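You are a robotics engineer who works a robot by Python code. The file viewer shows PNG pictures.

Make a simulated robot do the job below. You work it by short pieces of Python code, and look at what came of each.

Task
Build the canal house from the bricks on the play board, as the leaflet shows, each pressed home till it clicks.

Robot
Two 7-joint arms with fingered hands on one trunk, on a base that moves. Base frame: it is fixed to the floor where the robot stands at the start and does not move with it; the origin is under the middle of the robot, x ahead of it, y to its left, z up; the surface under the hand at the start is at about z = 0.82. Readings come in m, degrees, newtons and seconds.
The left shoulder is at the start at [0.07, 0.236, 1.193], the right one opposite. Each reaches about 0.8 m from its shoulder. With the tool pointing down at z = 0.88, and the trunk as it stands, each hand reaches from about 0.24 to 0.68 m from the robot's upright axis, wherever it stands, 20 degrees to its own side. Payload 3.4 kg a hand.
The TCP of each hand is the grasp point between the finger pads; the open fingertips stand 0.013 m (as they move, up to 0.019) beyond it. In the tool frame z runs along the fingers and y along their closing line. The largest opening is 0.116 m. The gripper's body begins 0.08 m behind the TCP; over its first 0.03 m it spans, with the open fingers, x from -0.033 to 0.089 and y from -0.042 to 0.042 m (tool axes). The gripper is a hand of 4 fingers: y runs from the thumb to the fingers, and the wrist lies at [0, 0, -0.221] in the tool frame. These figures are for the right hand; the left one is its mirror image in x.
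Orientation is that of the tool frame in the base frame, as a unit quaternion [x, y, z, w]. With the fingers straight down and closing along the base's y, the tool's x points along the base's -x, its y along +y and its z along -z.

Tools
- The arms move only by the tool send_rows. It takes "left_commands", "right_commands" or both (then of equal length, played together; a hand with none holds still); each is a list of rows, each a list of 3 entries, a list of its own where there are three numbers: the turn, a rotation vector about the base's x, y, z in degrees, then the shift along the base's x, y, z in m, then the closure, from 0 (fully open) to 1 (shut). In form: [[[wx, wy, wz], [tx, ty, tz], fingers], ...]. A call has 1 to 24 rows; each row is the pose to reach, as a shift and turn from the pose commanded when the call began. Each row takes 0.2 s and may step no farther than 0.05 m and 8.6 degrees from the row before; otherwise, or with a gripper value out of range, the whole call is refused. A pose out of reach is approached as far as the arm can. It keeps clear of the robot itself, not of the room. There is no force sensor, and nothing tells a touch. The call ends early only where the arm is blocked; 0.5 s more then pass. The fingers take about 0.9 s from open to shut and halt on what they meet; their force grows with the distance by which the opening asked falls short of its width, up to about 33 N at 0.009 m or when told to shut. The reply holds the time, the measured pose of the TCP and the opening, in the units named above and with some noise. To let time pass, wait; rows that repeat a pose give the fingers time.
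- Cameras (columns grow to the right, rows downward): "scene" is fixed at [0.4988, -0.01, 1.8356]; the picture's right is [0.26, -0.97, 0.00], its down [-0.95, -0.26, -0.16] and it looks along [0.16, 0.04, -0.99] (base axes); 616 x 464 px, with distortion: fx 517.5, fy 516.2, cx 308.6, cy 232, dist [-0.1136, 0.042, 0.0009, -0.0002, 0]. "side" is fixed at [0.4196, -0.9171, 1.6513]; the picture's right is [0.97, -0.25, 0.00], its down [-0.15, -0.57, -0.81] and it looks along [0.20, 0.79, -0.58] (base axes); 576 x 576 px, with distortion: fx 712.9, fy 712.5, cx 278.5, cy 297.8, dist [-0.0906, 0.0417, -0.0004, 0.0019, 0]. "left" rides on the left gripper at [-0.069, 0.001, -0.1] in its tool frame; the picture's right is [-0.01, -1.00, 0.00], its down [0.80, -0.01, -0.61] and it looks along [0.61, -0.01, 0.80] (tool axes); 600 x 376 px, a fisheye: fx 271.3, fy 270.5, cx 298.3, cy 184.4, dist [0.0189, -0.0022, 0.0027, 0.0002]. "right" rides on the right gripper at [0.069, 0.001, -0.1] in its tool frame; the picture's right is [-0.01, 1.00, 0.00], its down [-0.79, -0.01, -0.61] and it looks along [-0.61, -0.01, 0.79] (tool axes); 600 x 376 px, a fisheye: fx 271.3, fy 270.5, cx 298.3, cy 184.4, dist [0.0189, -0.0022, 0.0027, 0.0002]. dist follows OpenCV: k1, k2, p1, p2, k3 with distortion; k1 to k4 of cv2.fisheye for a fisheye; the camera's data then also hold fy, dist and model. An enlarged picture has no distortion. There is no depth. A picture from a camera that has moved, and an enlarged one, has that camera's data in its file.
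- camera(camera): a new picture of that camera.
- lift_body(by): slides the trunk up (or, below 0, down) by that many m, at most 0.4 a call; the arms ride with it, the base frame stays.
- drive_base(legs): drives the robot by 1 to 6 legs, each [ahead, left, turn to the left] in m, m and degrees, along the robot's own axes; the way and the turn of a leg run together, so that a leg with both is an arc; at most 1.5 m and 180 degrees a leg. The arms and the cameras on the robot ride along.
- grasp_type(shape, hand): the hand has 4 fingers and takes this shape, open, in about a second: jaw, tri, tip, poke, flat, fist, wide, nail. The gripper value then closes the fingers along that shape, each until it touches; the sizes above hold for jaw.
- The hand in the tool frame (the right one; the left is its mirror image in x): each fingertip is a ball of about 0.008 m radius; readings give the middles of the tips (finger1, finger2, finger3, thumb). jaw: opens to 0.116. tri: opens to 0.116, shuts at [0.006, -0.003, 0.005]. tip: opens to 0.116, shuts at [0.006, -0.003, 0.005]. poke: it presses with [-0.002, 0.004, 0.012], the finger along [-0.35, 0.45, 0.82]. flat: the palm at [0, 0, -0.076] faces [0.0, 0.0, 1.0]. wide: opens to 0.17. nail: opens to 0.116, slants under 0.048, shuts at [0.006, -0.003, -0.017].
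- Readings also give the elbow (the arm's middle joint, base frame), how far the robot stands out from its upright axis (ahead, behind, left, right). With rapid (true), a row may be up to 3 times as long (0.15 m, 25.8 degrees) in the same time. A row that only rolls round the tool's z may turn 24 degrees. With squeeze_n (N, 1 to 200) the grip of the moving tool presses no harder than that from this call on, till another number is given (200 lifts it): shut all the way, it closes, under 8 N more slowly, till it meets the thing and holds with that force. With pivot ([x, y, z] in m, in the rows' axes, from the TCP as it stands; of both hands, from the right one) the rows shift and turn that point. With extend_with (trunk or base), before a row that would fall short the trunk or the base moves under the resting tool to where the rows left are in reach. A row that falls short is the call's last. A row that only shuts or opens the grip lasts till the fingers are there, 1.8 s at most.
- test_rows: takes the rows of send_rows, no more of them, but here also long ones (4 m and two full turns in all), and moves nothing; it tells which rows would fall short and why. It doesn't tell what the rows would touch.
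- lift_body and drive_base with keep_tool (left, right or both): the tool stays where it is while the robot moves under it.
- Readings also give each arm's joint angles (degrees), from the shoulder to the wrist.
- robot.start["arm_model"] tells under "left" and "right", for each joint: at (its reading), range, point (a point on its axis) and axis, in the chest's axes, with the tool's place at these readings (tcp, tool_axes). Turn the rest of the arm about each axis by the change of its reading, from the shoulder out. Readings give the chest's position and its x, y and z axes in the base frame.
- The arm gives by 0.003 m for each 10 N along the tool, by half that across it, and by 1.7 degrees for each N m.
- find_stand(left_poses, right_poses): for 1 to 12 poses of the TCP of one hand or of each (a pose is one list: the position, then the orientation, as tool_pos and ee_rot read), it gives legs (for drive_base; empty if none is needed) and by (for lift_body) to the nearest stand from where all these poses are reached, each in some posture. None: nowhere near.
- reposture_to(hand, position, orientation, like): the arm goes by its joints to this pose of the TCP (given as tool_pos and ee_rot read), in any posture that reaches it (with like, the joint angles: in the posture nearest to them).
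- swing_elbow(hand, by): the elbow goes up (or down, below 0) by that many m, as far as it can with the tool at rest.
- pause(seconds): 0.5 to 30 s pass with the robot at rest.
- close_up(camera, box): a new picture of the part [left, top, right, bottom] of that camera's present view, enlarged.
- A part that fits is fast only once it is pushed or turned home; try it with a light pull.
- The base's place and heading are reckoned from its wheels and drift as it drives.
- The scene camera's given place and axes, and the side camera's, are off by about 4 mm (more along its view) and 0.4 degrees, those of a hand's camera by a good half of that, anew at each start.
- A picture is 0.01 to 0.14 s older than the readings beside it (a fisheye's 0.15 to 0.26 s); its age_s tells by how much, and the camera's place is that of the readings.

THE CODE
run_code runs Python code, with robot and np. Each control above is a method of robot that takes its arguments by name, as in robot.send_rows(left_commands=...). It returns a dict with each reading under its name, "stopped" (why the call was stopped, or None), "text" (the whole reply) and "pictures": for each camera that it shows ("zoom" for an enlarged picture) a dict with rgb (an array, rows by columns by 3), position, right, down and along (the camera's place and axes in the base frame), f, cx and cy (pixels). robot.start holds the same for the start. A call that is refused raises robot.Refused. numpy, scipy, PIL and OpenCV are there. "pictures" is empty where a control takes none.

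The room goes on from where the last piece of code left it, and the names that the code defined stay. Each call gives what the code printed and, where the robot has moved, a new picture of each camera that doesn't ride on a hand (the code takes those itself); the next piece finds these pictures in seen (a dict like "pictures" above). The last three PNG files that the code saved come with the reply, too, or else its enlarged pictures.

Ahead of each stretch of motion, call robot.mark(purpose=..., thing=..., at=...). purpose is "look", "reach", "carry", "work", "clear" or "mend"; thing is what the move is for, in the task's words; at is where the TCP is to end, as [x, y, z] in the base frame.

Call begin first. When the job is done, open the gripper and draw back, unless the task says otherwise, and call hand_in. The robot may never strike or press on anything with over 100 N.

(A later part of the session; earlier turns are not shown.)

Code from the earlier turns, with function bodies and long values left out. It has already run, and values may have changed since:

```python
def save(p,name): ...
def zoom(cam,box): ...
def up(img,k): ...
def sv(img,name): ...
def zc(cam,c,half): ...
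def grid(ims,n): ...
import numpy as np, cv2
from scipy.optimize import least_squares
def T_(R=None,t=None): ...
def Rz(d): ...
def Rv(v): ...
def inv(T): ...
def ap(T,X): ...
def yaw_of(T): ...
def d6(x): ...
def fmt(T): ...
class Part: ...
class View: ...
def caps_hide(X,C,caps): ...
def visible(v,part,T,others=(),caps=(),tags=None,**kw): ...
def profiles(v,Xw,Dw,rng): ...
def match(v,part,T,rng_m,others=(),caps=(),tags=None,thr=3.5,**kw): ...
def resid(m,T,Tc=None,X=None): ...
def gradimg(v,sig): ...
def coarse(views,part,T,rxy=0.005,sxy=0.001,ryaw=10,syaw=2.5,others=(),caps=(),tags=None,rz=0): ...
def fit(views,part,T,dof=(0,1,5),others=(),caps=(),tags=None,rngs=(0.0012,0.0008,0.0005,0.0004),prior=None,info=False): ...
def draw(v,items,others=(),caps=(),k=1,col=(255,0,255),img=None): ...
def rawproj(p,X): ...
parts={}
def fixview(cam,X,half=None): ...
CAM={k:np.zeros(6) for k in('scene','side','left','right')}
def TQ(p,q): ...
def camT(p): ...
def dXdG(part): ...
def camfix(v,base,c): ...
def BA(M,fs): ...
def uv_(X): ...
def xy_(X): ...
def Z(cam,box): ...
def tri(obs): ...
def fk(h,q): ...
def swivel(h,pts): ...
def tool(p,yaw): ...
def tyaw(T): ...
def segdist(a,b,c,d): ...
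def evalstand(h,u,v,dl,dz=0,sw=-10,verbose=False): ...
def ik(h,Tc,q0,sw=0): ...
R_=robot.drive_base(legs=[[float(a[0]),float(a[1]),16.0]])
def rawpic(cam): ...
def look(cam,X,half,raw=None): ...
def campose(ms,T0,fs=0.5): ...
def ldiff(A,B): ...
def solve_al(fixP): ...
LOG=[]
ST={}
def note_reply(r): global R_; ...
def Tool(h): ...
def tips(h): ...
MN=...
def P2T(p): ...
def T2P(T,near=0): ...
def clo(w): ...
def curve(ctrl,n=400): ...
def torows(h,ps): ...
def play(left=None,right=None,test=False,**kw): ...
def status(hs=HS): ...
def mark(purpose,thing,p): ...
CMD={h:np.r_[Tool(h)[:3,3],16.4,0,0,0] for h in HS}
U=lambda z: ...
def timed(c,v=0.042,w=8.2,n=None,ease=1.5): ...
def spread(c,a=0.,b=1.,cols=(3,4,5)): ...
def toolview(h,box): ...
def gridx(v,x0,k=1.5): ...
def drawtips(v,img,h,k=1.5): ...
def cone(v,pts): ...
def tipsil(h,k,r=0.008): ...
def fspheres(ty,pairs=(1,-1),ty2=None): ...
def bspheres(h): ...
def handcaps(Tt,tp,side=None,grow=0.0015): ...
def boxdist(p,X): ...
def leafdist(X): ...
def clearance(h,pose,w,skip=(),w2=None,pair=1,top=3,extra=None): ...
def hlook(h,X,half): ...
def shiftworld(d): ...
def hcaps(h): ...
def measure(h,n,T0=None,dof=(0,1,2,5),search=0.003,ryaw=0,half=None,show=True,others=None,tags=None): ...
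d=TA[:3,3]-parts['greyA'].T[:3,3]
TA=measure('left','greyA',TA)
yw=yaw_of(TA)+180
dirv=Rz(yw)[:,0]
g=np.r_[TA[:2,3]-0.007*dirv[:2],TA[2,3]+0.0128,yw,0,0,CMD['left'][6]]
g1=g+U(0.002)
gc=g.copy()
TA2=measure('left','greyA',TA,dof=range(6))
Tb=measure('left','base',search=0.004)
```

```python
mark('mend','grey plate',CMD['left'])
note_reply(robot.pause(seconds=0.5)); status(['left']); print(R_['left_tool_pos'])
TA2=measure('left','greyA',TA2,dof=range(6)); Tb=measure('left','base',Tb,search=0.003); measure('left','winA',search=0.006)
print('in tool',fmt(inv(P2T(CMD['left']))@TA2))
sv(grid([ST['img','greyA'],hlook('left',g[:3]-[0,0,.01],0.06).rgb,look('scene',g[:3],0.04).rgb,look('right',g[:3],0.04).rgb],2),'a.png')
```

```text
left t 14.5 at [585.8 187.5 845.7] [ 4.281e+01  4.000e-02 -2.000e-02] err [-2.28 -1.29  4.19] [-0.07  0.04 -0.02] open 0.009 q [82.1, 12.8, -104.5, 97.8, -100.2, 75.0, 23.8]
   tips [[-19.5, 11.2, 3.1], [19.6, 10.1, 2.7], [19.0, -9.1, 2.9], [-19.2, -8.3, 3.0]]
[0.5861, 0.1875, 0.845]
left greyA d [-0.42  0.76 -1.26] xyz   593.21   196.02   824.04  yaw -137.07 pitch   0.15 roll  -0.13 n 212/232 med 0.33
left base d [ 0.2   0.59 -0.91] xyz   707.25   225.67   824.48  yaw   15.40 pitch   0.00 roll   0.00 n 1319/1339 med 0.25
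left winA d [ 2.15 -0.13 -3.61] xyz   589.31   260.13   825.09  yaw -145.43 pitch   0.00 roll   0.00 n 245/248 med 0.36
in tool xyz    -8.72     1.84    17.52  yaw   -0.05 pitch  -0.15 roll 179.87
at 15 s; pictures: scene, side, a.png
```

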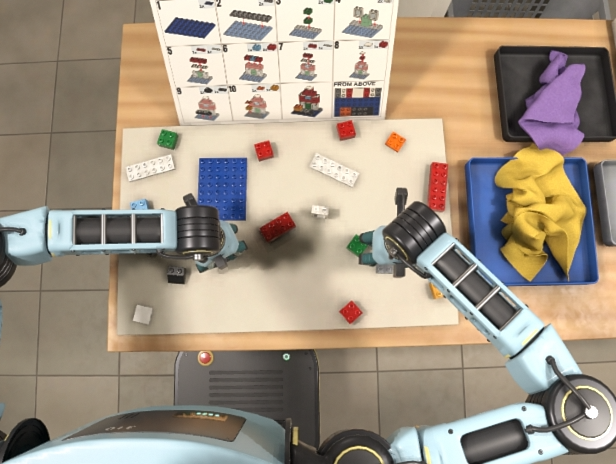

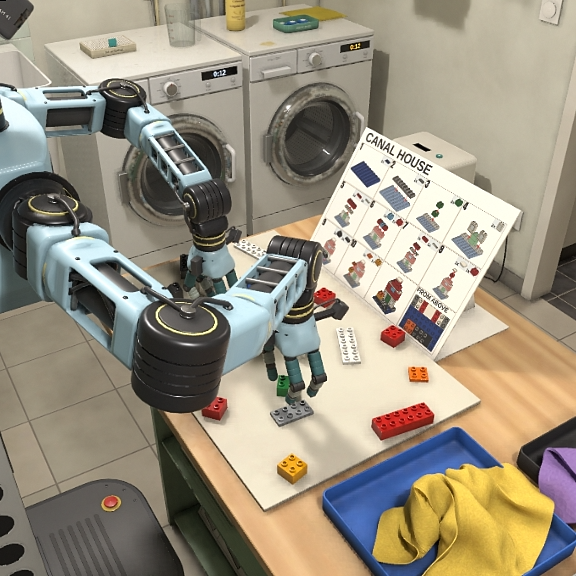

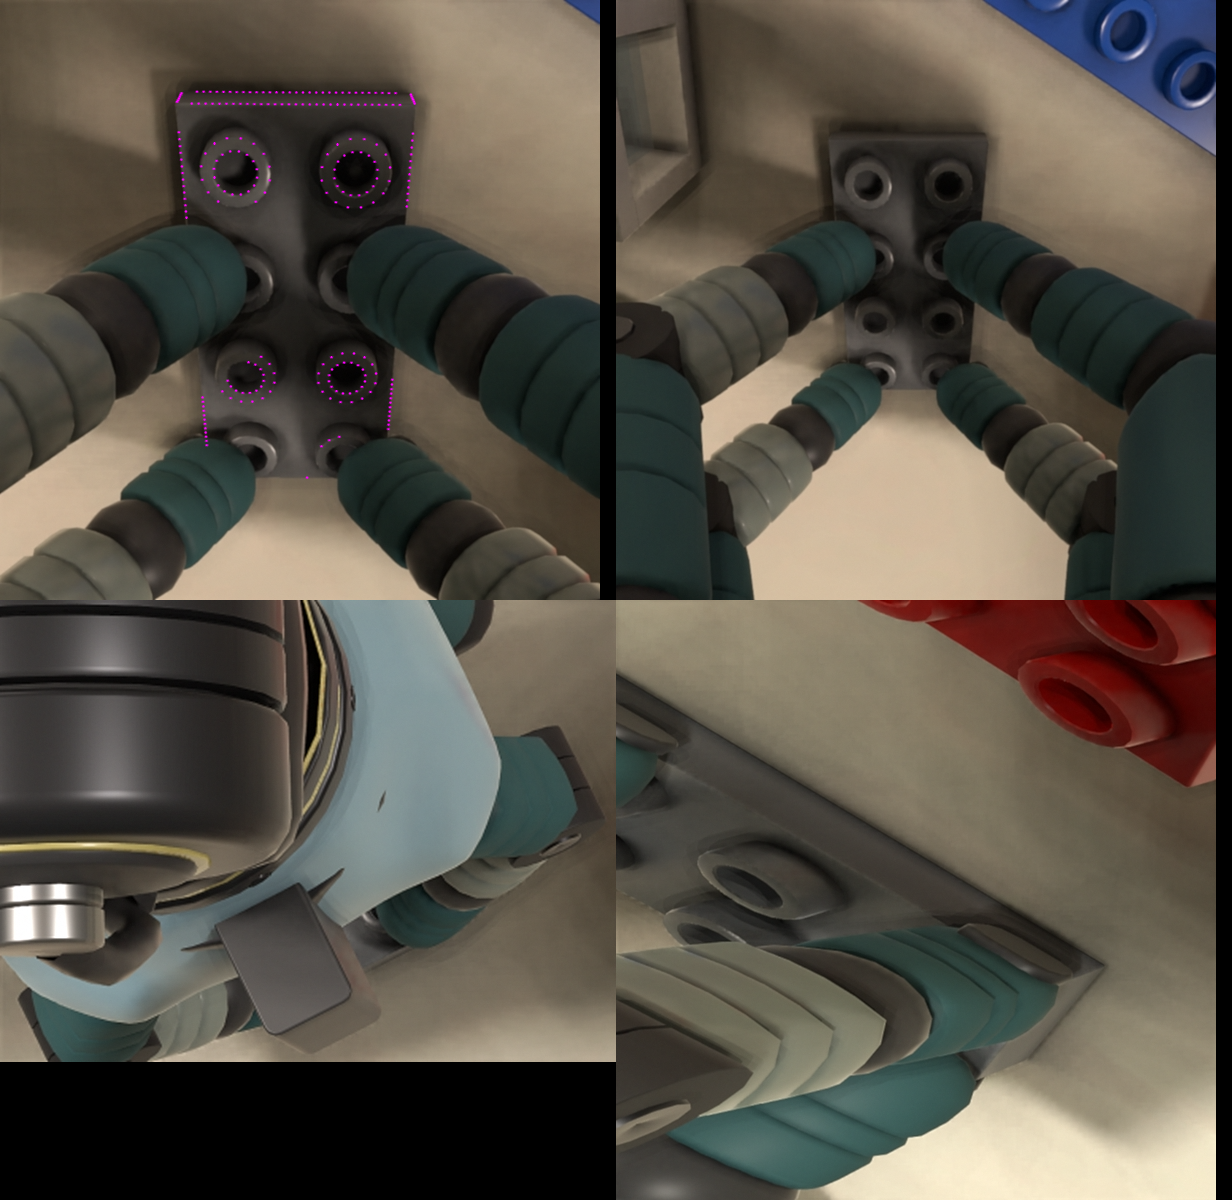

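```python
def tipfit(h,k,t0,r=0.0076,rng=0.004):
    raw=ST[h,'raw']; t=np.array(t0,float); v=look(h,ap(Tool(h),t),0.016,raw); v.T=MN[h]@d6(CAM[h]); C=v.T[:3,3]
    gimg=v.rgb.astype(float); teal=((gimg[...,1]+gimg[...,2])/2/(gimg[...,0]+3)); v.img=np.dstack([cv2.GaussianBlur(np.clip(teal,0.9,1.35).astype(np.float32),(0,0),1.5)*300]*3)
    for it,rg in enumerate((rng,rng/2,0.001)):
        a=(t-C); D=np.linalg.norm(a); a/=D
        fd=np.array([0,-np.sign(t[1])*0.42,0.9]); e1=fd-a*(fd@a); e1/=np.linalg.norm(e1); e2=np.cross(a,e1)
        th=np.radians(np.linspace(-85,85,35)); X=t+r*(np.cos(th)[:,None]*e1+np.sin(th)[:,None]*e2); Dd=-np.sin(th)[:,None]*e1+np.cos(th)[:,None]*e2
        uv,n,o,g_=profiles(v,X,Dd,np.ceil(rg*v.scale(t))); q=uv+o[g_.argmax(1)][:,None]*n
        d=np.array([v.ray(p) for p in q]); d/=np.linalg.norm(d,axis=1)[:,None]
        s_=least_squares(lambda x: np.linalg.norm(np.cross(np.r_[t[0],x*1e-3]-C,d),axis=1)*1000-r*1000,t[1:]*1000,loss='soft_l1',f_scale=0.3); t[1:]=s_.x*1e-3
    img=v.rgb.copy()
    for p in q: cv2.circle(img,tuple(np.round(p).astype(int)),2,(255,255,0),-1)
    return t,cv2.resize(img,(300,300),interpolation=cv2.INTER_AREA)
def truetips(h,y,z=0.005):
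    o=[tipfit(h,k,[np.sign(t[0])*0.019,np.sign(t[1])*y,z]) for k,t in enumerate(tips(h))]
    print(h,'seen tips',[(x[0]*1000).round(1).tolist() for x in o]); return [x[1] for x in o]
ims=truetips('left',0.015,0.004)+truetips('right',0.029)
sv(grid(ims,4),'a.png')
v=look('right',g[:3]+[0,0,.01],0.07); sv(up(v.rgb,1.5),'b.png')
```

```text
left seen tips [[-19.0, 16.2, 2.8], [19.0, 16.4, 4.7], [19.0, -12.9, 4.9], [-19.0, -12.9, 3.2]]
right seen tips [[19.0, 28.5, 1.2], [-19.0, 28.8, 3.4], [-19.0, -29.1, 3.8], [19.0, -28.3, 1.6]]
at 15 s; pictures: a.png, b.png
```

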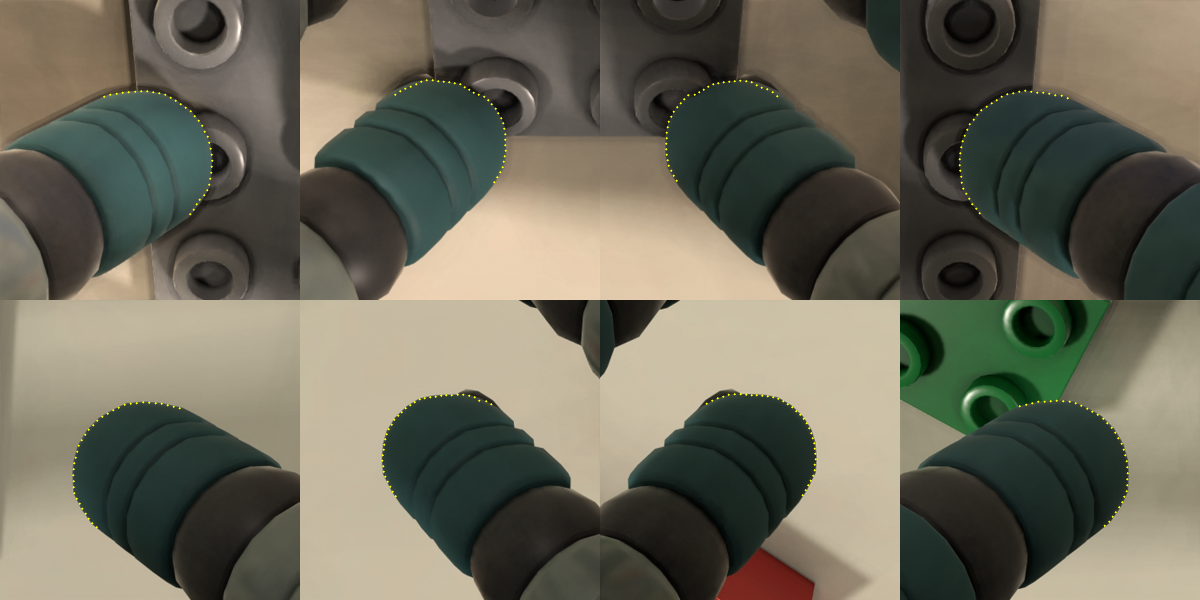

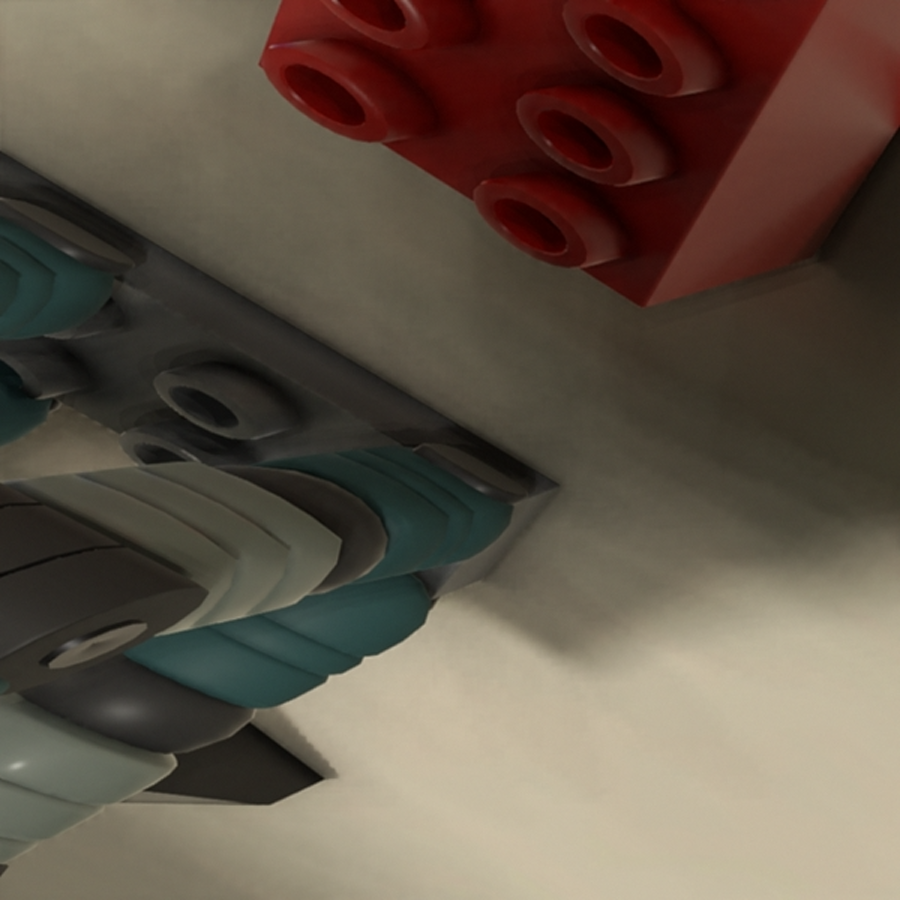

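```python
g=np.r_[TA[:2,3]-0.007*dirv[:2],TA[2,3]+0.0095,yw,0,0,clo(0.040)]
mark('mend','grey plate',g)
play(left=[g+U(0.010),g+U(0.010),g+U(0.007),g+U(0.003),g+U(0.0005),g]); note_reply(robot.pause(seconds=0.5)); status(['left']); print(R_['left_tool_pos'])
TA2=measure('left','greyA',TA,dof=range(6),search=0.004); Tb=measure('left','base',search=0.004)
print('in tool',fmt(inv(P2T(CMD['left']))@TA2))
ims=truetips('left',0.028,0.004)
sv(grid([ST['img','greyA'],hlook('left',g[:3]-[0,0,.01],0.06).rgb,look('right',g[:3],0.05).rgb,grid(ims,2)],2),'a.png')
```

```text
left t 16.6 at [586.6 187.7 840.5] [42.89  0.13 -0.11] err [-1.43 -1.09  2.2 ] [ 0.    0.13 -0.11] open 0.0405 q [81.6, 12.7, -104.8, 97.5, -100.7, 74.6, 23.8]
   tips [[-18.8, 28.1, 4.7], [19.1, 27.9, 3.7], [19.3, -27.6, 5.4], [-19.6, -28.5, 4.5]]
[0.5863, 0.1859, 0.8411]
left greyA d [-1.35  3.8  -2.85] xyz   591.86   197.30   825.91  yaw -138.39 pitch   0.43 roll  -0.03 n 430/461 med 0.24
left base d [ 1.71  0.43 -2.71] xyz   706.77   225.53   825.99  yaw   15.34 pitch   0.00 roll   0.00 n 1295/1310 med 0.26
in tool xyz    -8.59     3.70    12.35  yaw    1.27 pitch  -0.43 roll 179.97
left seen tips [[-19.0, 28.0, 2.3], [19.0, 28.0, 4.2], [19.0, -27.8, 4.2], [-19.0, -27.0, 3.0]]
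at 17 s; pictures: scene, side, a.png
```

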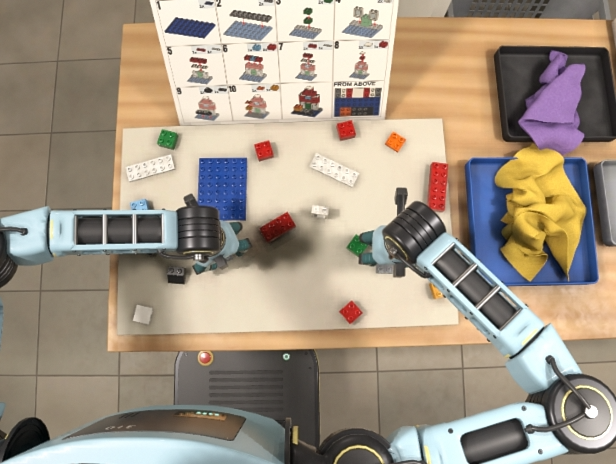

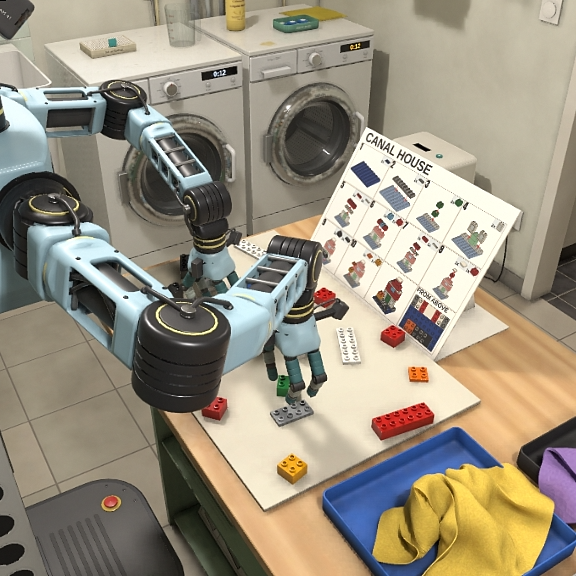

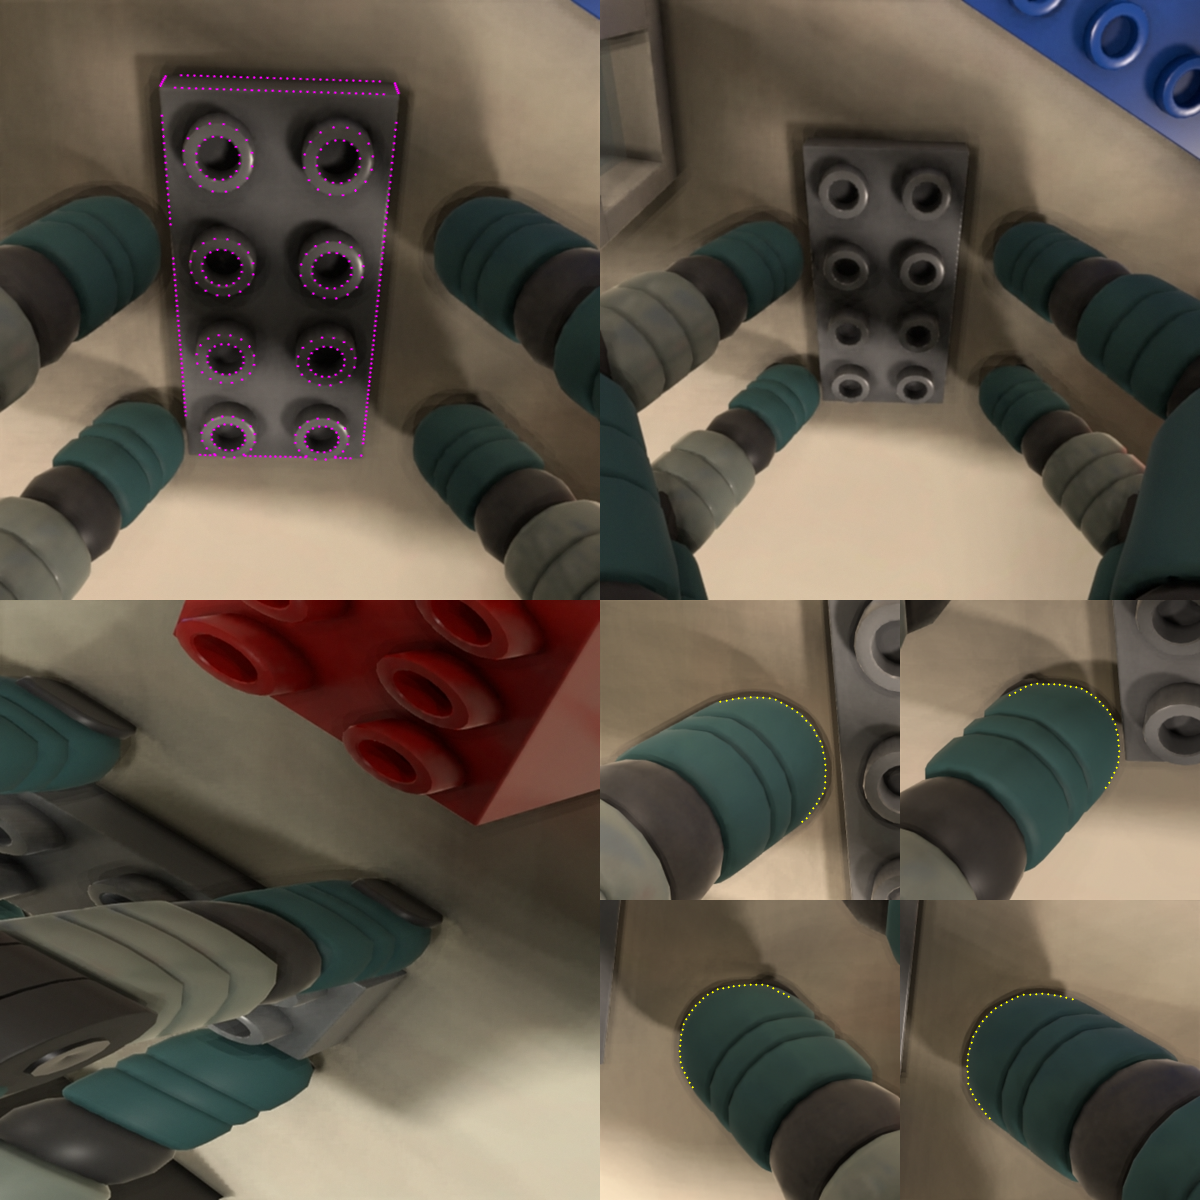

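```python
g=CMD['left'].copy(); g[2]+=0.0015
g2=g.copy(); g2[6]=clo(0.034); g3=g.copy(); g3[6]=clo(0.028)
mark('mend','grey plate',g)
play(left=[g,g2,g3],squeeze_n=6); note_reply(robot.pause(seconds=0.5)); status(['left']); print(R_['left_tool_pos'])
TA2=measure('left','greyA',TA2,dof=range(6),search=0.004,ryaw=3); Tb=measure('left','base',Tb,search=0.003)
print('in tool',fmt(inv(P2T(CMD['left']))@TA2))
ims=truetips('left',0.023,0.004)
sv(grid([ST['img','greyA'],hlook('left',g[:3]-[0,0,.01],0.06).rgb,look('right',g[:3],0.05).rgb,grid(ims,2)],2),'a.png')
```

```text
left t 18.9 at [586.4 187.  842.3] [42.98  0.1   0.16] err [-1.64 -1.79  2.57] [0.09 0.1  0.16] open 0.028 q [81.7, 12.6, -104.7, 97.4, -100.5, 74.9, 23.8]
   tips [[-19.0, 21.7, 3.6], [19.7, 20.9, 4.6], [18.7, -21.2, 5.0], [-18.2, -21.2, 4.2]]
[0.5849, 0.1881, 0.8424]
left greyA d [ 2.65 -2.38  0.03] xyz   594.51   194.93   825.93  yaw -137.41 pitch   0.28 roll   0.23 n 399/422 med 0.27
left base d [0.24 0.05 0.43] xyz   707.01   225.58   826.42  yaw   15.36 pitch   0.00 roll   0.00 n 1292/1310 med 0.28
in tool xyz    -8.92     0.16    13.82  yaw    0.30 pitch  -0.28 roll -179.77
left seen tips [[-19.0, 19.5, 1.8], [19.0, 19.7, 3.6], [19.0, -19.1, 3.6], [-19.0, -19.5, 1.4]]
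at 19 s; pictures: scene, side, a.png
```

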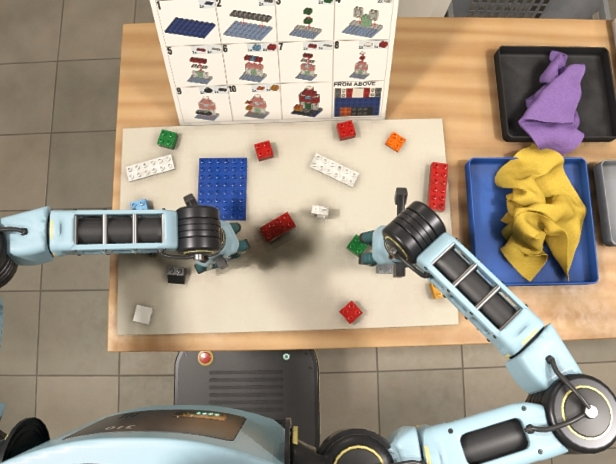

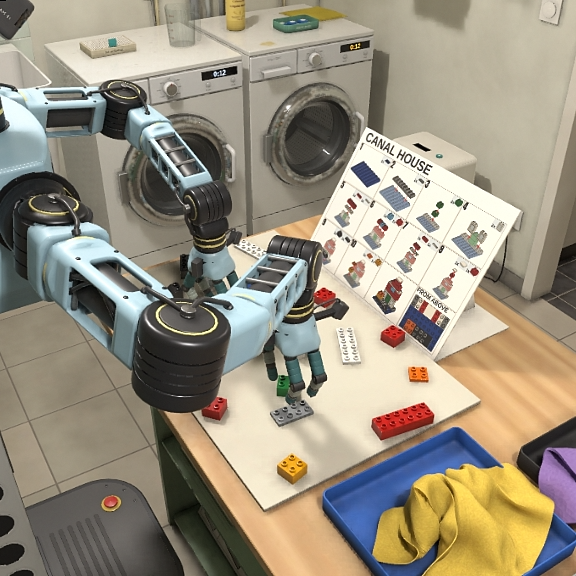

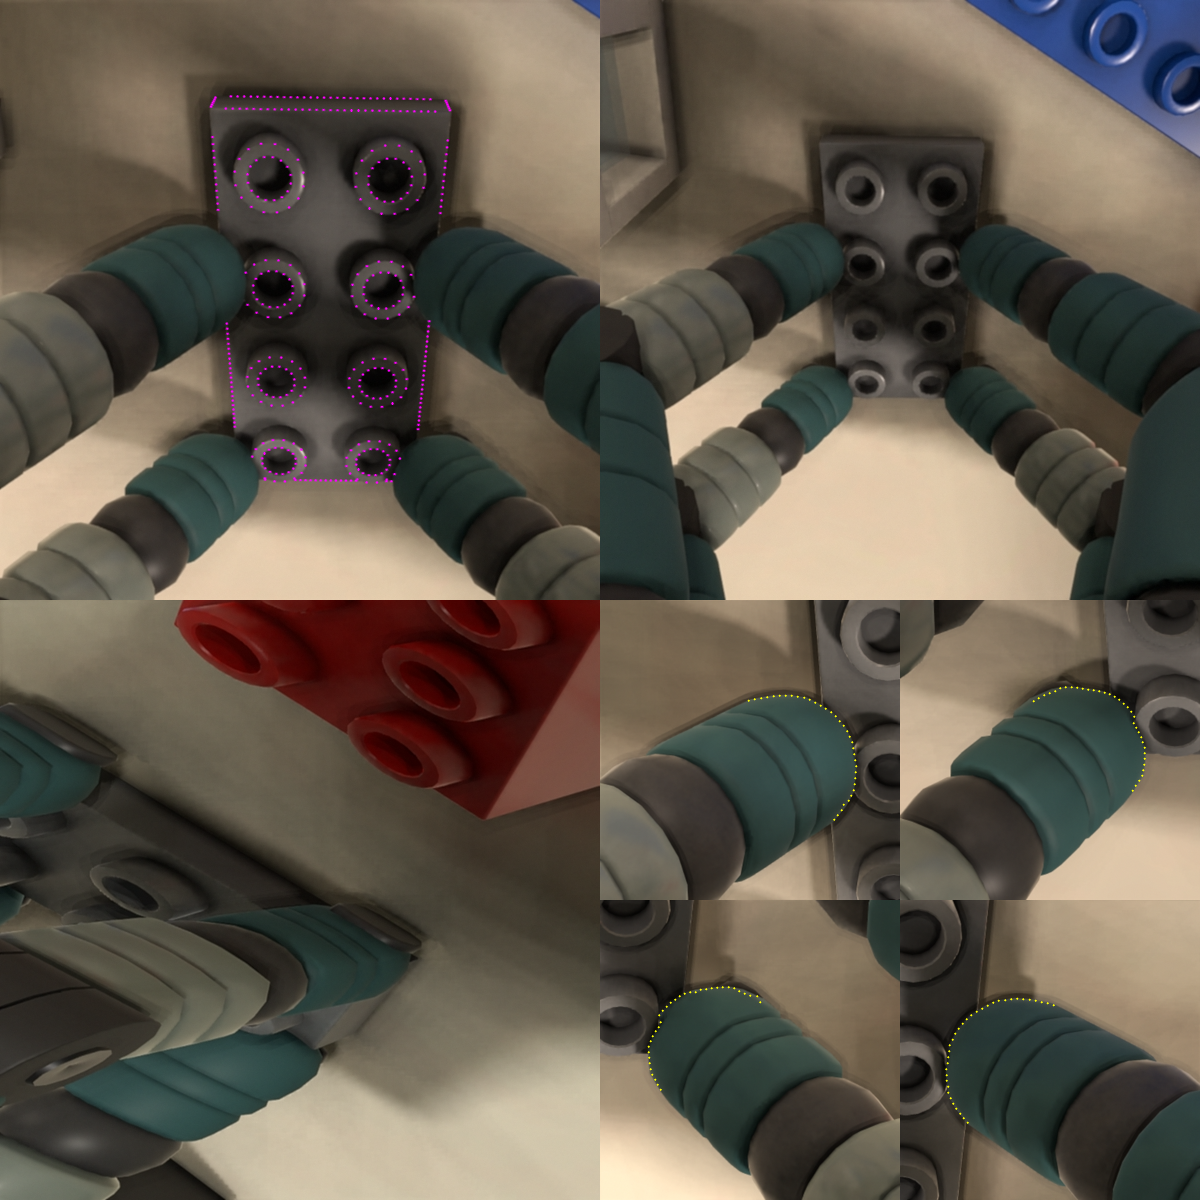

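```python
g=CMD['left'].copy()
mark('carry','grey plate',g+U(0.02))
play(left=[g+U(z) for z in(0.002,0.005,0.010,0.016,0.020)]); note_reply(robot.pause(seconds=0.5)); status(['left']); print(R_['left_tool_pos'])
Tb=measure('left','base',search=0.004)
T0=TA2.copy(); T0[2,3]+=0.02
TA3=measure('left','greyA',T0,dof=range(6),search=0.004,ryaw=3)
print('in tool',fmt(inv(P2T(CMD['left']))@TA3))
ims=truetips('left',0.022,0.004)
sv(grid([ST['img','greyA'],hlook('left',g[:3]+[0,0,.01],0.06).rgb,look('right',g[:3]+[0,0,.01],0.05).rgb,grid(ims,2)],2),'a.png')
```

```text
left t 20.8 at [585.9 187.9 858.9] [4.286e+01 3.000e-02 1.800e-01] err [-2.17 -0.87 -0.82] [-0.03  0.03  0.18] open 0.027 q [83.3, 13.3, -103.3, 99.1, -99.1, 76.5, 24.2]
   tips [[-19.3, 21.5, 5.1], [18.6, 21.9, 5.6], [19.0, -22.6, 4.6], [-17.8, -21.6, 4.9]]
[0.5857, 0.1881, 0.8591]
left base d [ 2.32 -0.29  1.47] xyz   707.38   224.81   830.17  yaw   15.34 pitch   0.00 roll   0.00 n 1473/1500 med 0.26
left greyA d [ 1.7   3.25 -3.89] xyz   596.21   198.17   842.04  yaw -137.73 pitch  -0.36 roll  -4.32 n 248/443 med 0.82
in tool xyz   -12.37     1.38    17.72  yaw    0.61 pitch   0.36 roll 175.68
left seen tips [[-19.0, 21.5, 2.6], [19.0, 21.8, 4.6], [19.0, -21.3, 4.5], [-19.0, -21.5, 1.9]]
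at 21 s; pictures: scene, side, a.png
```

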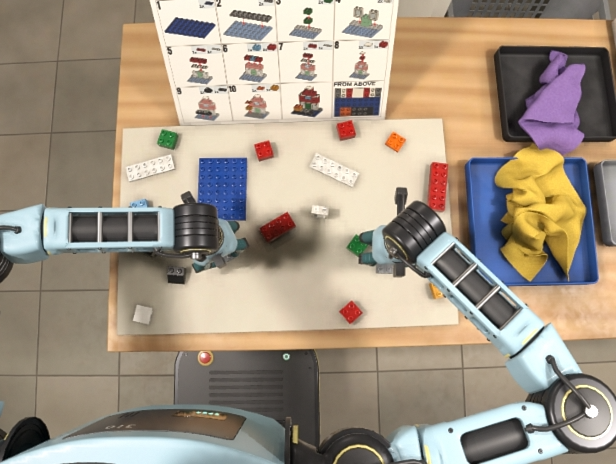

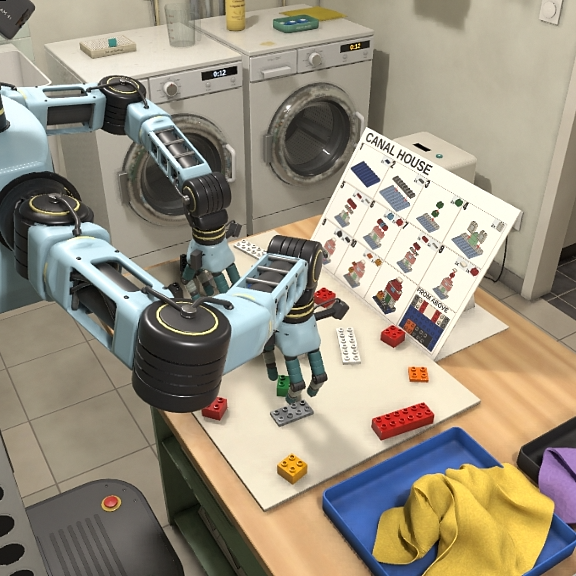

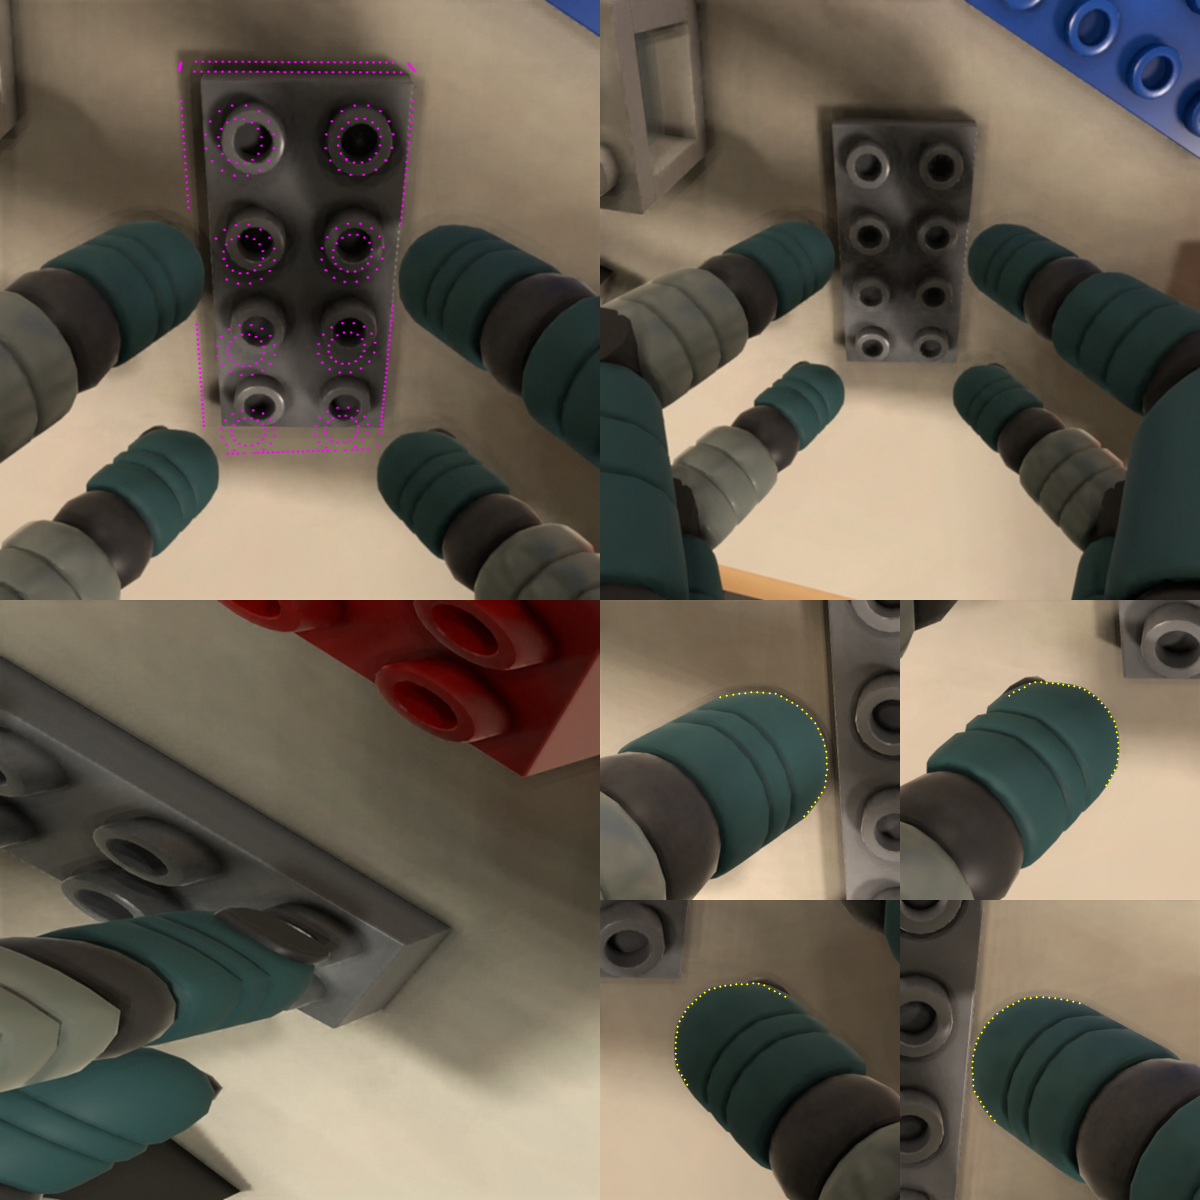

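```python
TA=measure('left','greyA',TA,search=0.004,ryaw=3); parts['greyA'].T=TA
Tw=measure('left','winA',search=0.004); parts['winA'].T=Tw
print([clearance('left',CMD['left'],w,skip=['greyA']) for w in(0.04,0.08,0.116)])
mark('mend','grey plate',CMD['left'])
note_reply(robot.grasp_type(shape='nail',hand='left')); CMD['left'][6]=0
g=CMD['left'].copy(); g[6]=clo(0.042)
play(left=[g],squeeze_n=5); status(['left'])
sv(grid([up(ST['left','raw']['rgb'],1.5)],1),'a.png')
sv(grid([look('right',g[:3]+[0,0,.02],0.08).rgb,look('scene',g[:3],0.07).rgb],2),'b.png')
```

```text
left greyA d [1.45 0.66 0.6 ] xyz   594.66   194.16   829.36  yaw -137.44 pitch   0.00 roll   0.00 n 429/458 med 0.30
left winA d [ 2.35 -0.86  1.83] xyz   589.51   259.39   830.53  yaw -145.51 pitch   0.00 roll   0.00 n 247/248 med 0.41
[{'winA': 9.7, 'base': 27.0, 'slope': 45.6}, {'winA': 5.6, 'base': 19.4, 'red4': 28.0}, {'winA': 8.0, 'red4': 10.7, 'slope': 14.8}]
left t 24.0 at [585.8 187.9 858.8] [4.286e+01 4.000e-02 1.800e-01] err [-2.28 -0.87 -0.91] [-0.03  0.04  0.18] open 0.0412 q [83.2, 13.3, -103.4, 99.1, -99.1, 76.5, 24.2]
   tips [[-19.0, 25.0, -14.7], [19.1, 24.4, -15.2], [19.0, -25.1, -15.4], [-18.6, -24.3, -16.2]]
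at 24 s; pictures: scene, side, a.png, b.png
```

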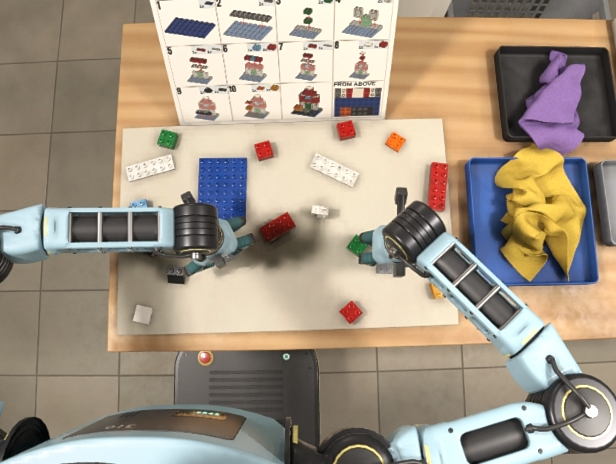

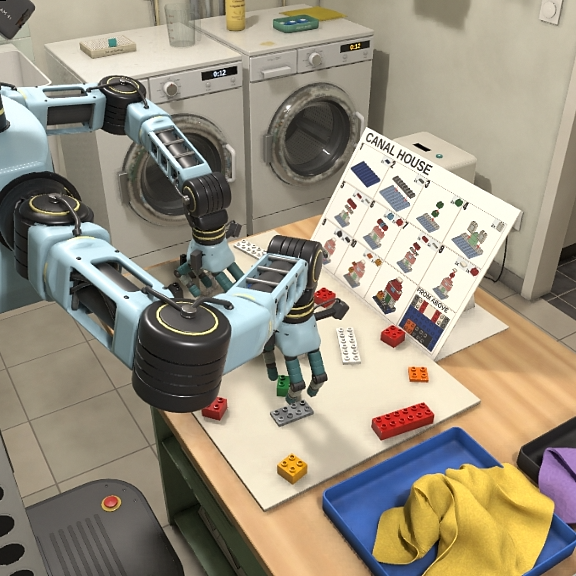

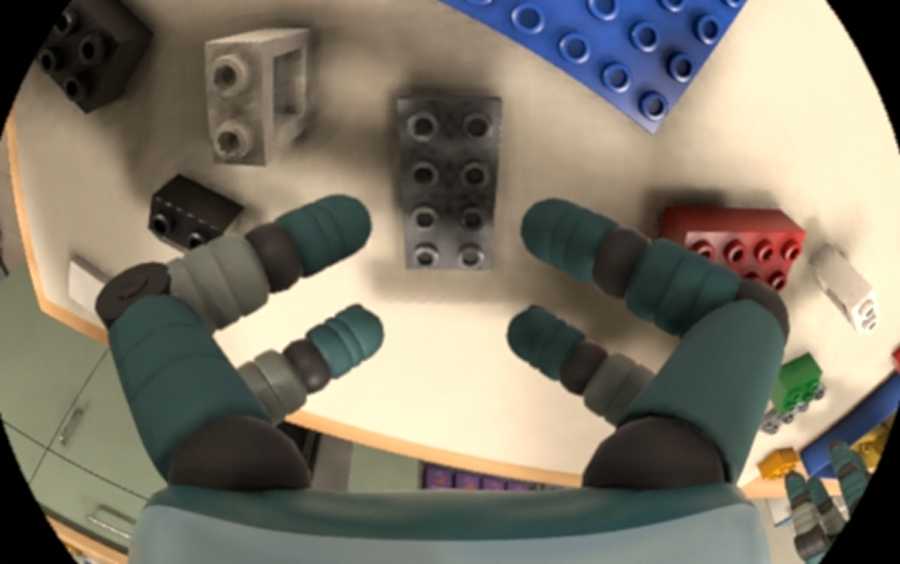

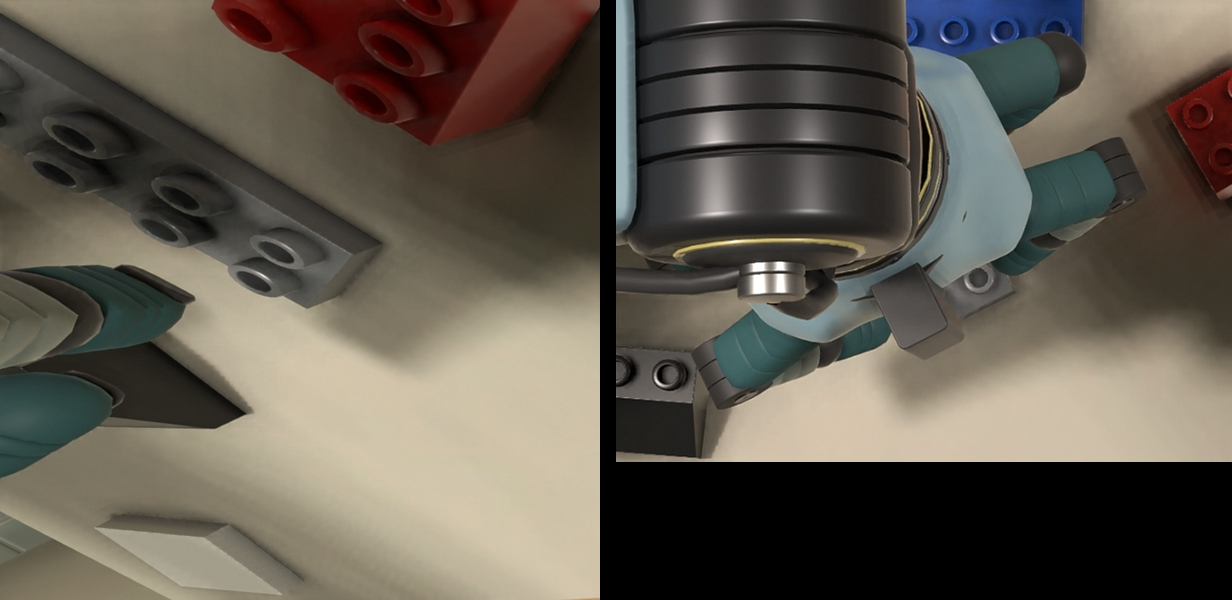

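```python
TA=measure('left','greyA',TA,search=0.002)
yw=yaw_of(TA)+180; dirv=Rz(yw)[:,0]
g=np.r_[TA[:2,3]-0.008*dirv[:2],TA[2,3]-0.0072,yw,0,0,clo(0.046)]
mark('mend','grey plate',g)
play(left=[g+U(z) for z in(0.032,0.022,0.012,0.005,0.0015,0)]); note_reply(robot.pause(seconds=0.5)); status(['left']); print(R_['left_tool_pos'])
TA2=measure('left','greyA',TA,dof=range(6),search=0.004); Tb=measure('left','base',Tb,search=0.004)
print('in tool',fmt(inv(P2T(CMD['left']))@TA2))
ims=truetips('left',0.027,-0.016)
sv(grid([ST['img','greyA'],hlook('left',g[:3]+[0,0,.01],0.06).rgb,look('right',g[:3]+[0,0,.02],0.05).rgb,grid(ims,2)],2),'a.png')
```

```text
left greyA d [0.11 0.09 0.29] xyz   594.77   194.25   829.64  yaw -137.40 pitch   0.00 roll   0.00 n 435/475 med 0.33
left t 26.3 at [587.  188.2 823.6] [42.88  0.15  0.08] err [-1.88 -0.65  1.13] [0.28 0.15 0.08] open 0.0457 q [79.7, 12.0, -106.0, 95.6, -102.3, 73.2, 23.4]
   tips [[-18.9, 28.7, -13.6], [18.3, 28.5, -13.7], [19.2, -27.3, -14.3], [-19.2, -28.2, -14.0]]
[0.5865, 0.1884, 0.8235]
left greyA d [-0.13  0.17 -1.27] xyz   594.64   194.43   828.37  yaw -137.63 pitch   0.46 roll   0.12 n 436/465 med 0.28
left base d [-0.12 -0.47 -1.65] xyz   707.26   224.34   828.52  yaw   15.08 pitch   0.00 roll   0.00 n 1067/1078 med 0.29
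in tool xyz    -8.02     0.21    -5.93  yaw    0.23 pitch  -0.46 roll -179.88
left seen tips [[-19.0, 27.4, -16.1], [19.0, 27.9, -14.3], [19.0, -27.7, -14.5], [-19.0, -27.2, -16.4]]
at 26 s; pictures: scene, side, a.png
```

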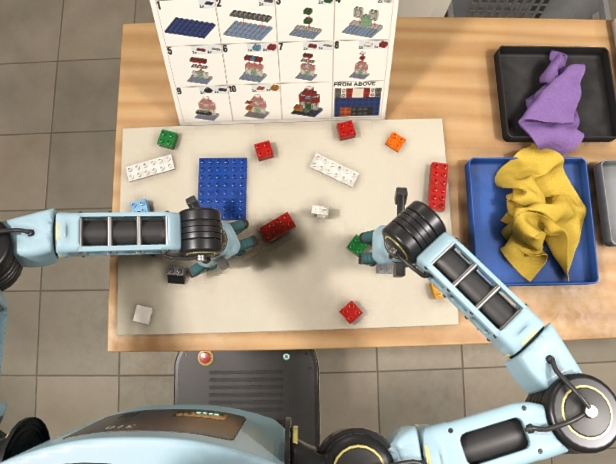

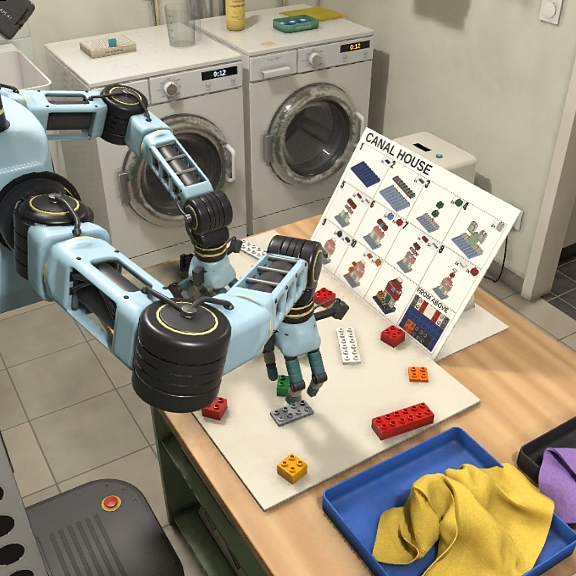

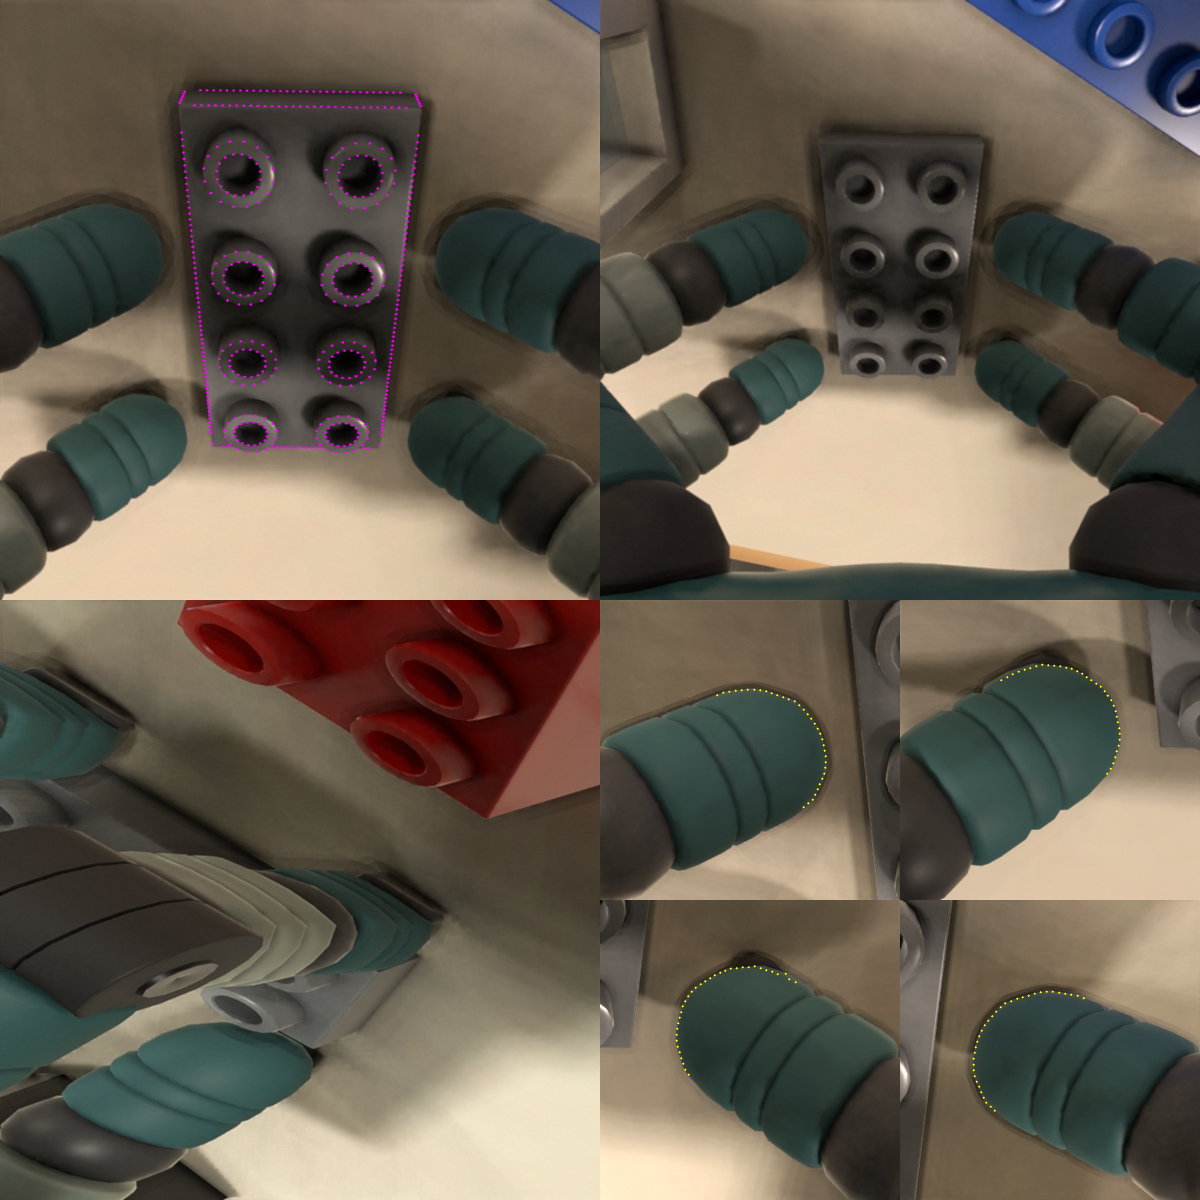

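```python
g=CMD['left'].copy(); g[2]-=0.001; g2=g.copy(); g2[6]=1
play(left=[g,g2],squeeze_n=5); status(['left']); print(R_['left_tool_pos'])
TA2=measure('left','greyA',TA2,dof=range(6),search=0.004); Tb=measure('left','base',Tb,search=0.004)
print('in tool',fmt(inv(P2T(CMD['left']))@TA2))
ims=truetips('left',0.022,-0.017)
sv(grid([ST['img','greyA'],hlook('left',g[:3]+[0,0,.01],0.06).rgb,look('right',g[:3]+[0,0,.02],0.05).rgb,grid(ims,2)],2),'a.png')
```

```text
left t 27.2 at [588.2 187.8 822. ] [42.85  0.1   0.07] err [-0.64 -0.99  0.58] [0.25 0.1  0.07] open 0.0245 q [79.6, 12.0, -106.1, 95.4, -102.4, 73.0, 23.2]
   tips [[-18.6, 21.2, -16.9], [19.3, 20.2, -17.4], [19.0, -21.0, -17.2], [-18.9, -18.8, -17.5]]
[0.5869, 0.1885, 0.8217]
left greyA d [-0.76 -0.5   1.4 ] xyz   593.88   193.92   829.77  yaw -137.63 pitch   0.33 roll   0.08 n 446/465 med 0.32
left base d [-0.62 -0.49  1.68] xyz   706.64   223.85   830.20  yaw   15.10 pitch   0.00 roll   0.00 n 1042/1050 med 0.32
in tool xyz    -7.12     0.36    -8.33  yaw    0.23 pitch  -0.33 roll -179.92
left seen tips [[-19.0, 23.2, -18.8], [19.0, 23.6, -17.0], [19.0, -23.2, -17.3], [-19.0, -21.9, -19.4]]
at 27 s; pictures: scene, side, a.png
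```

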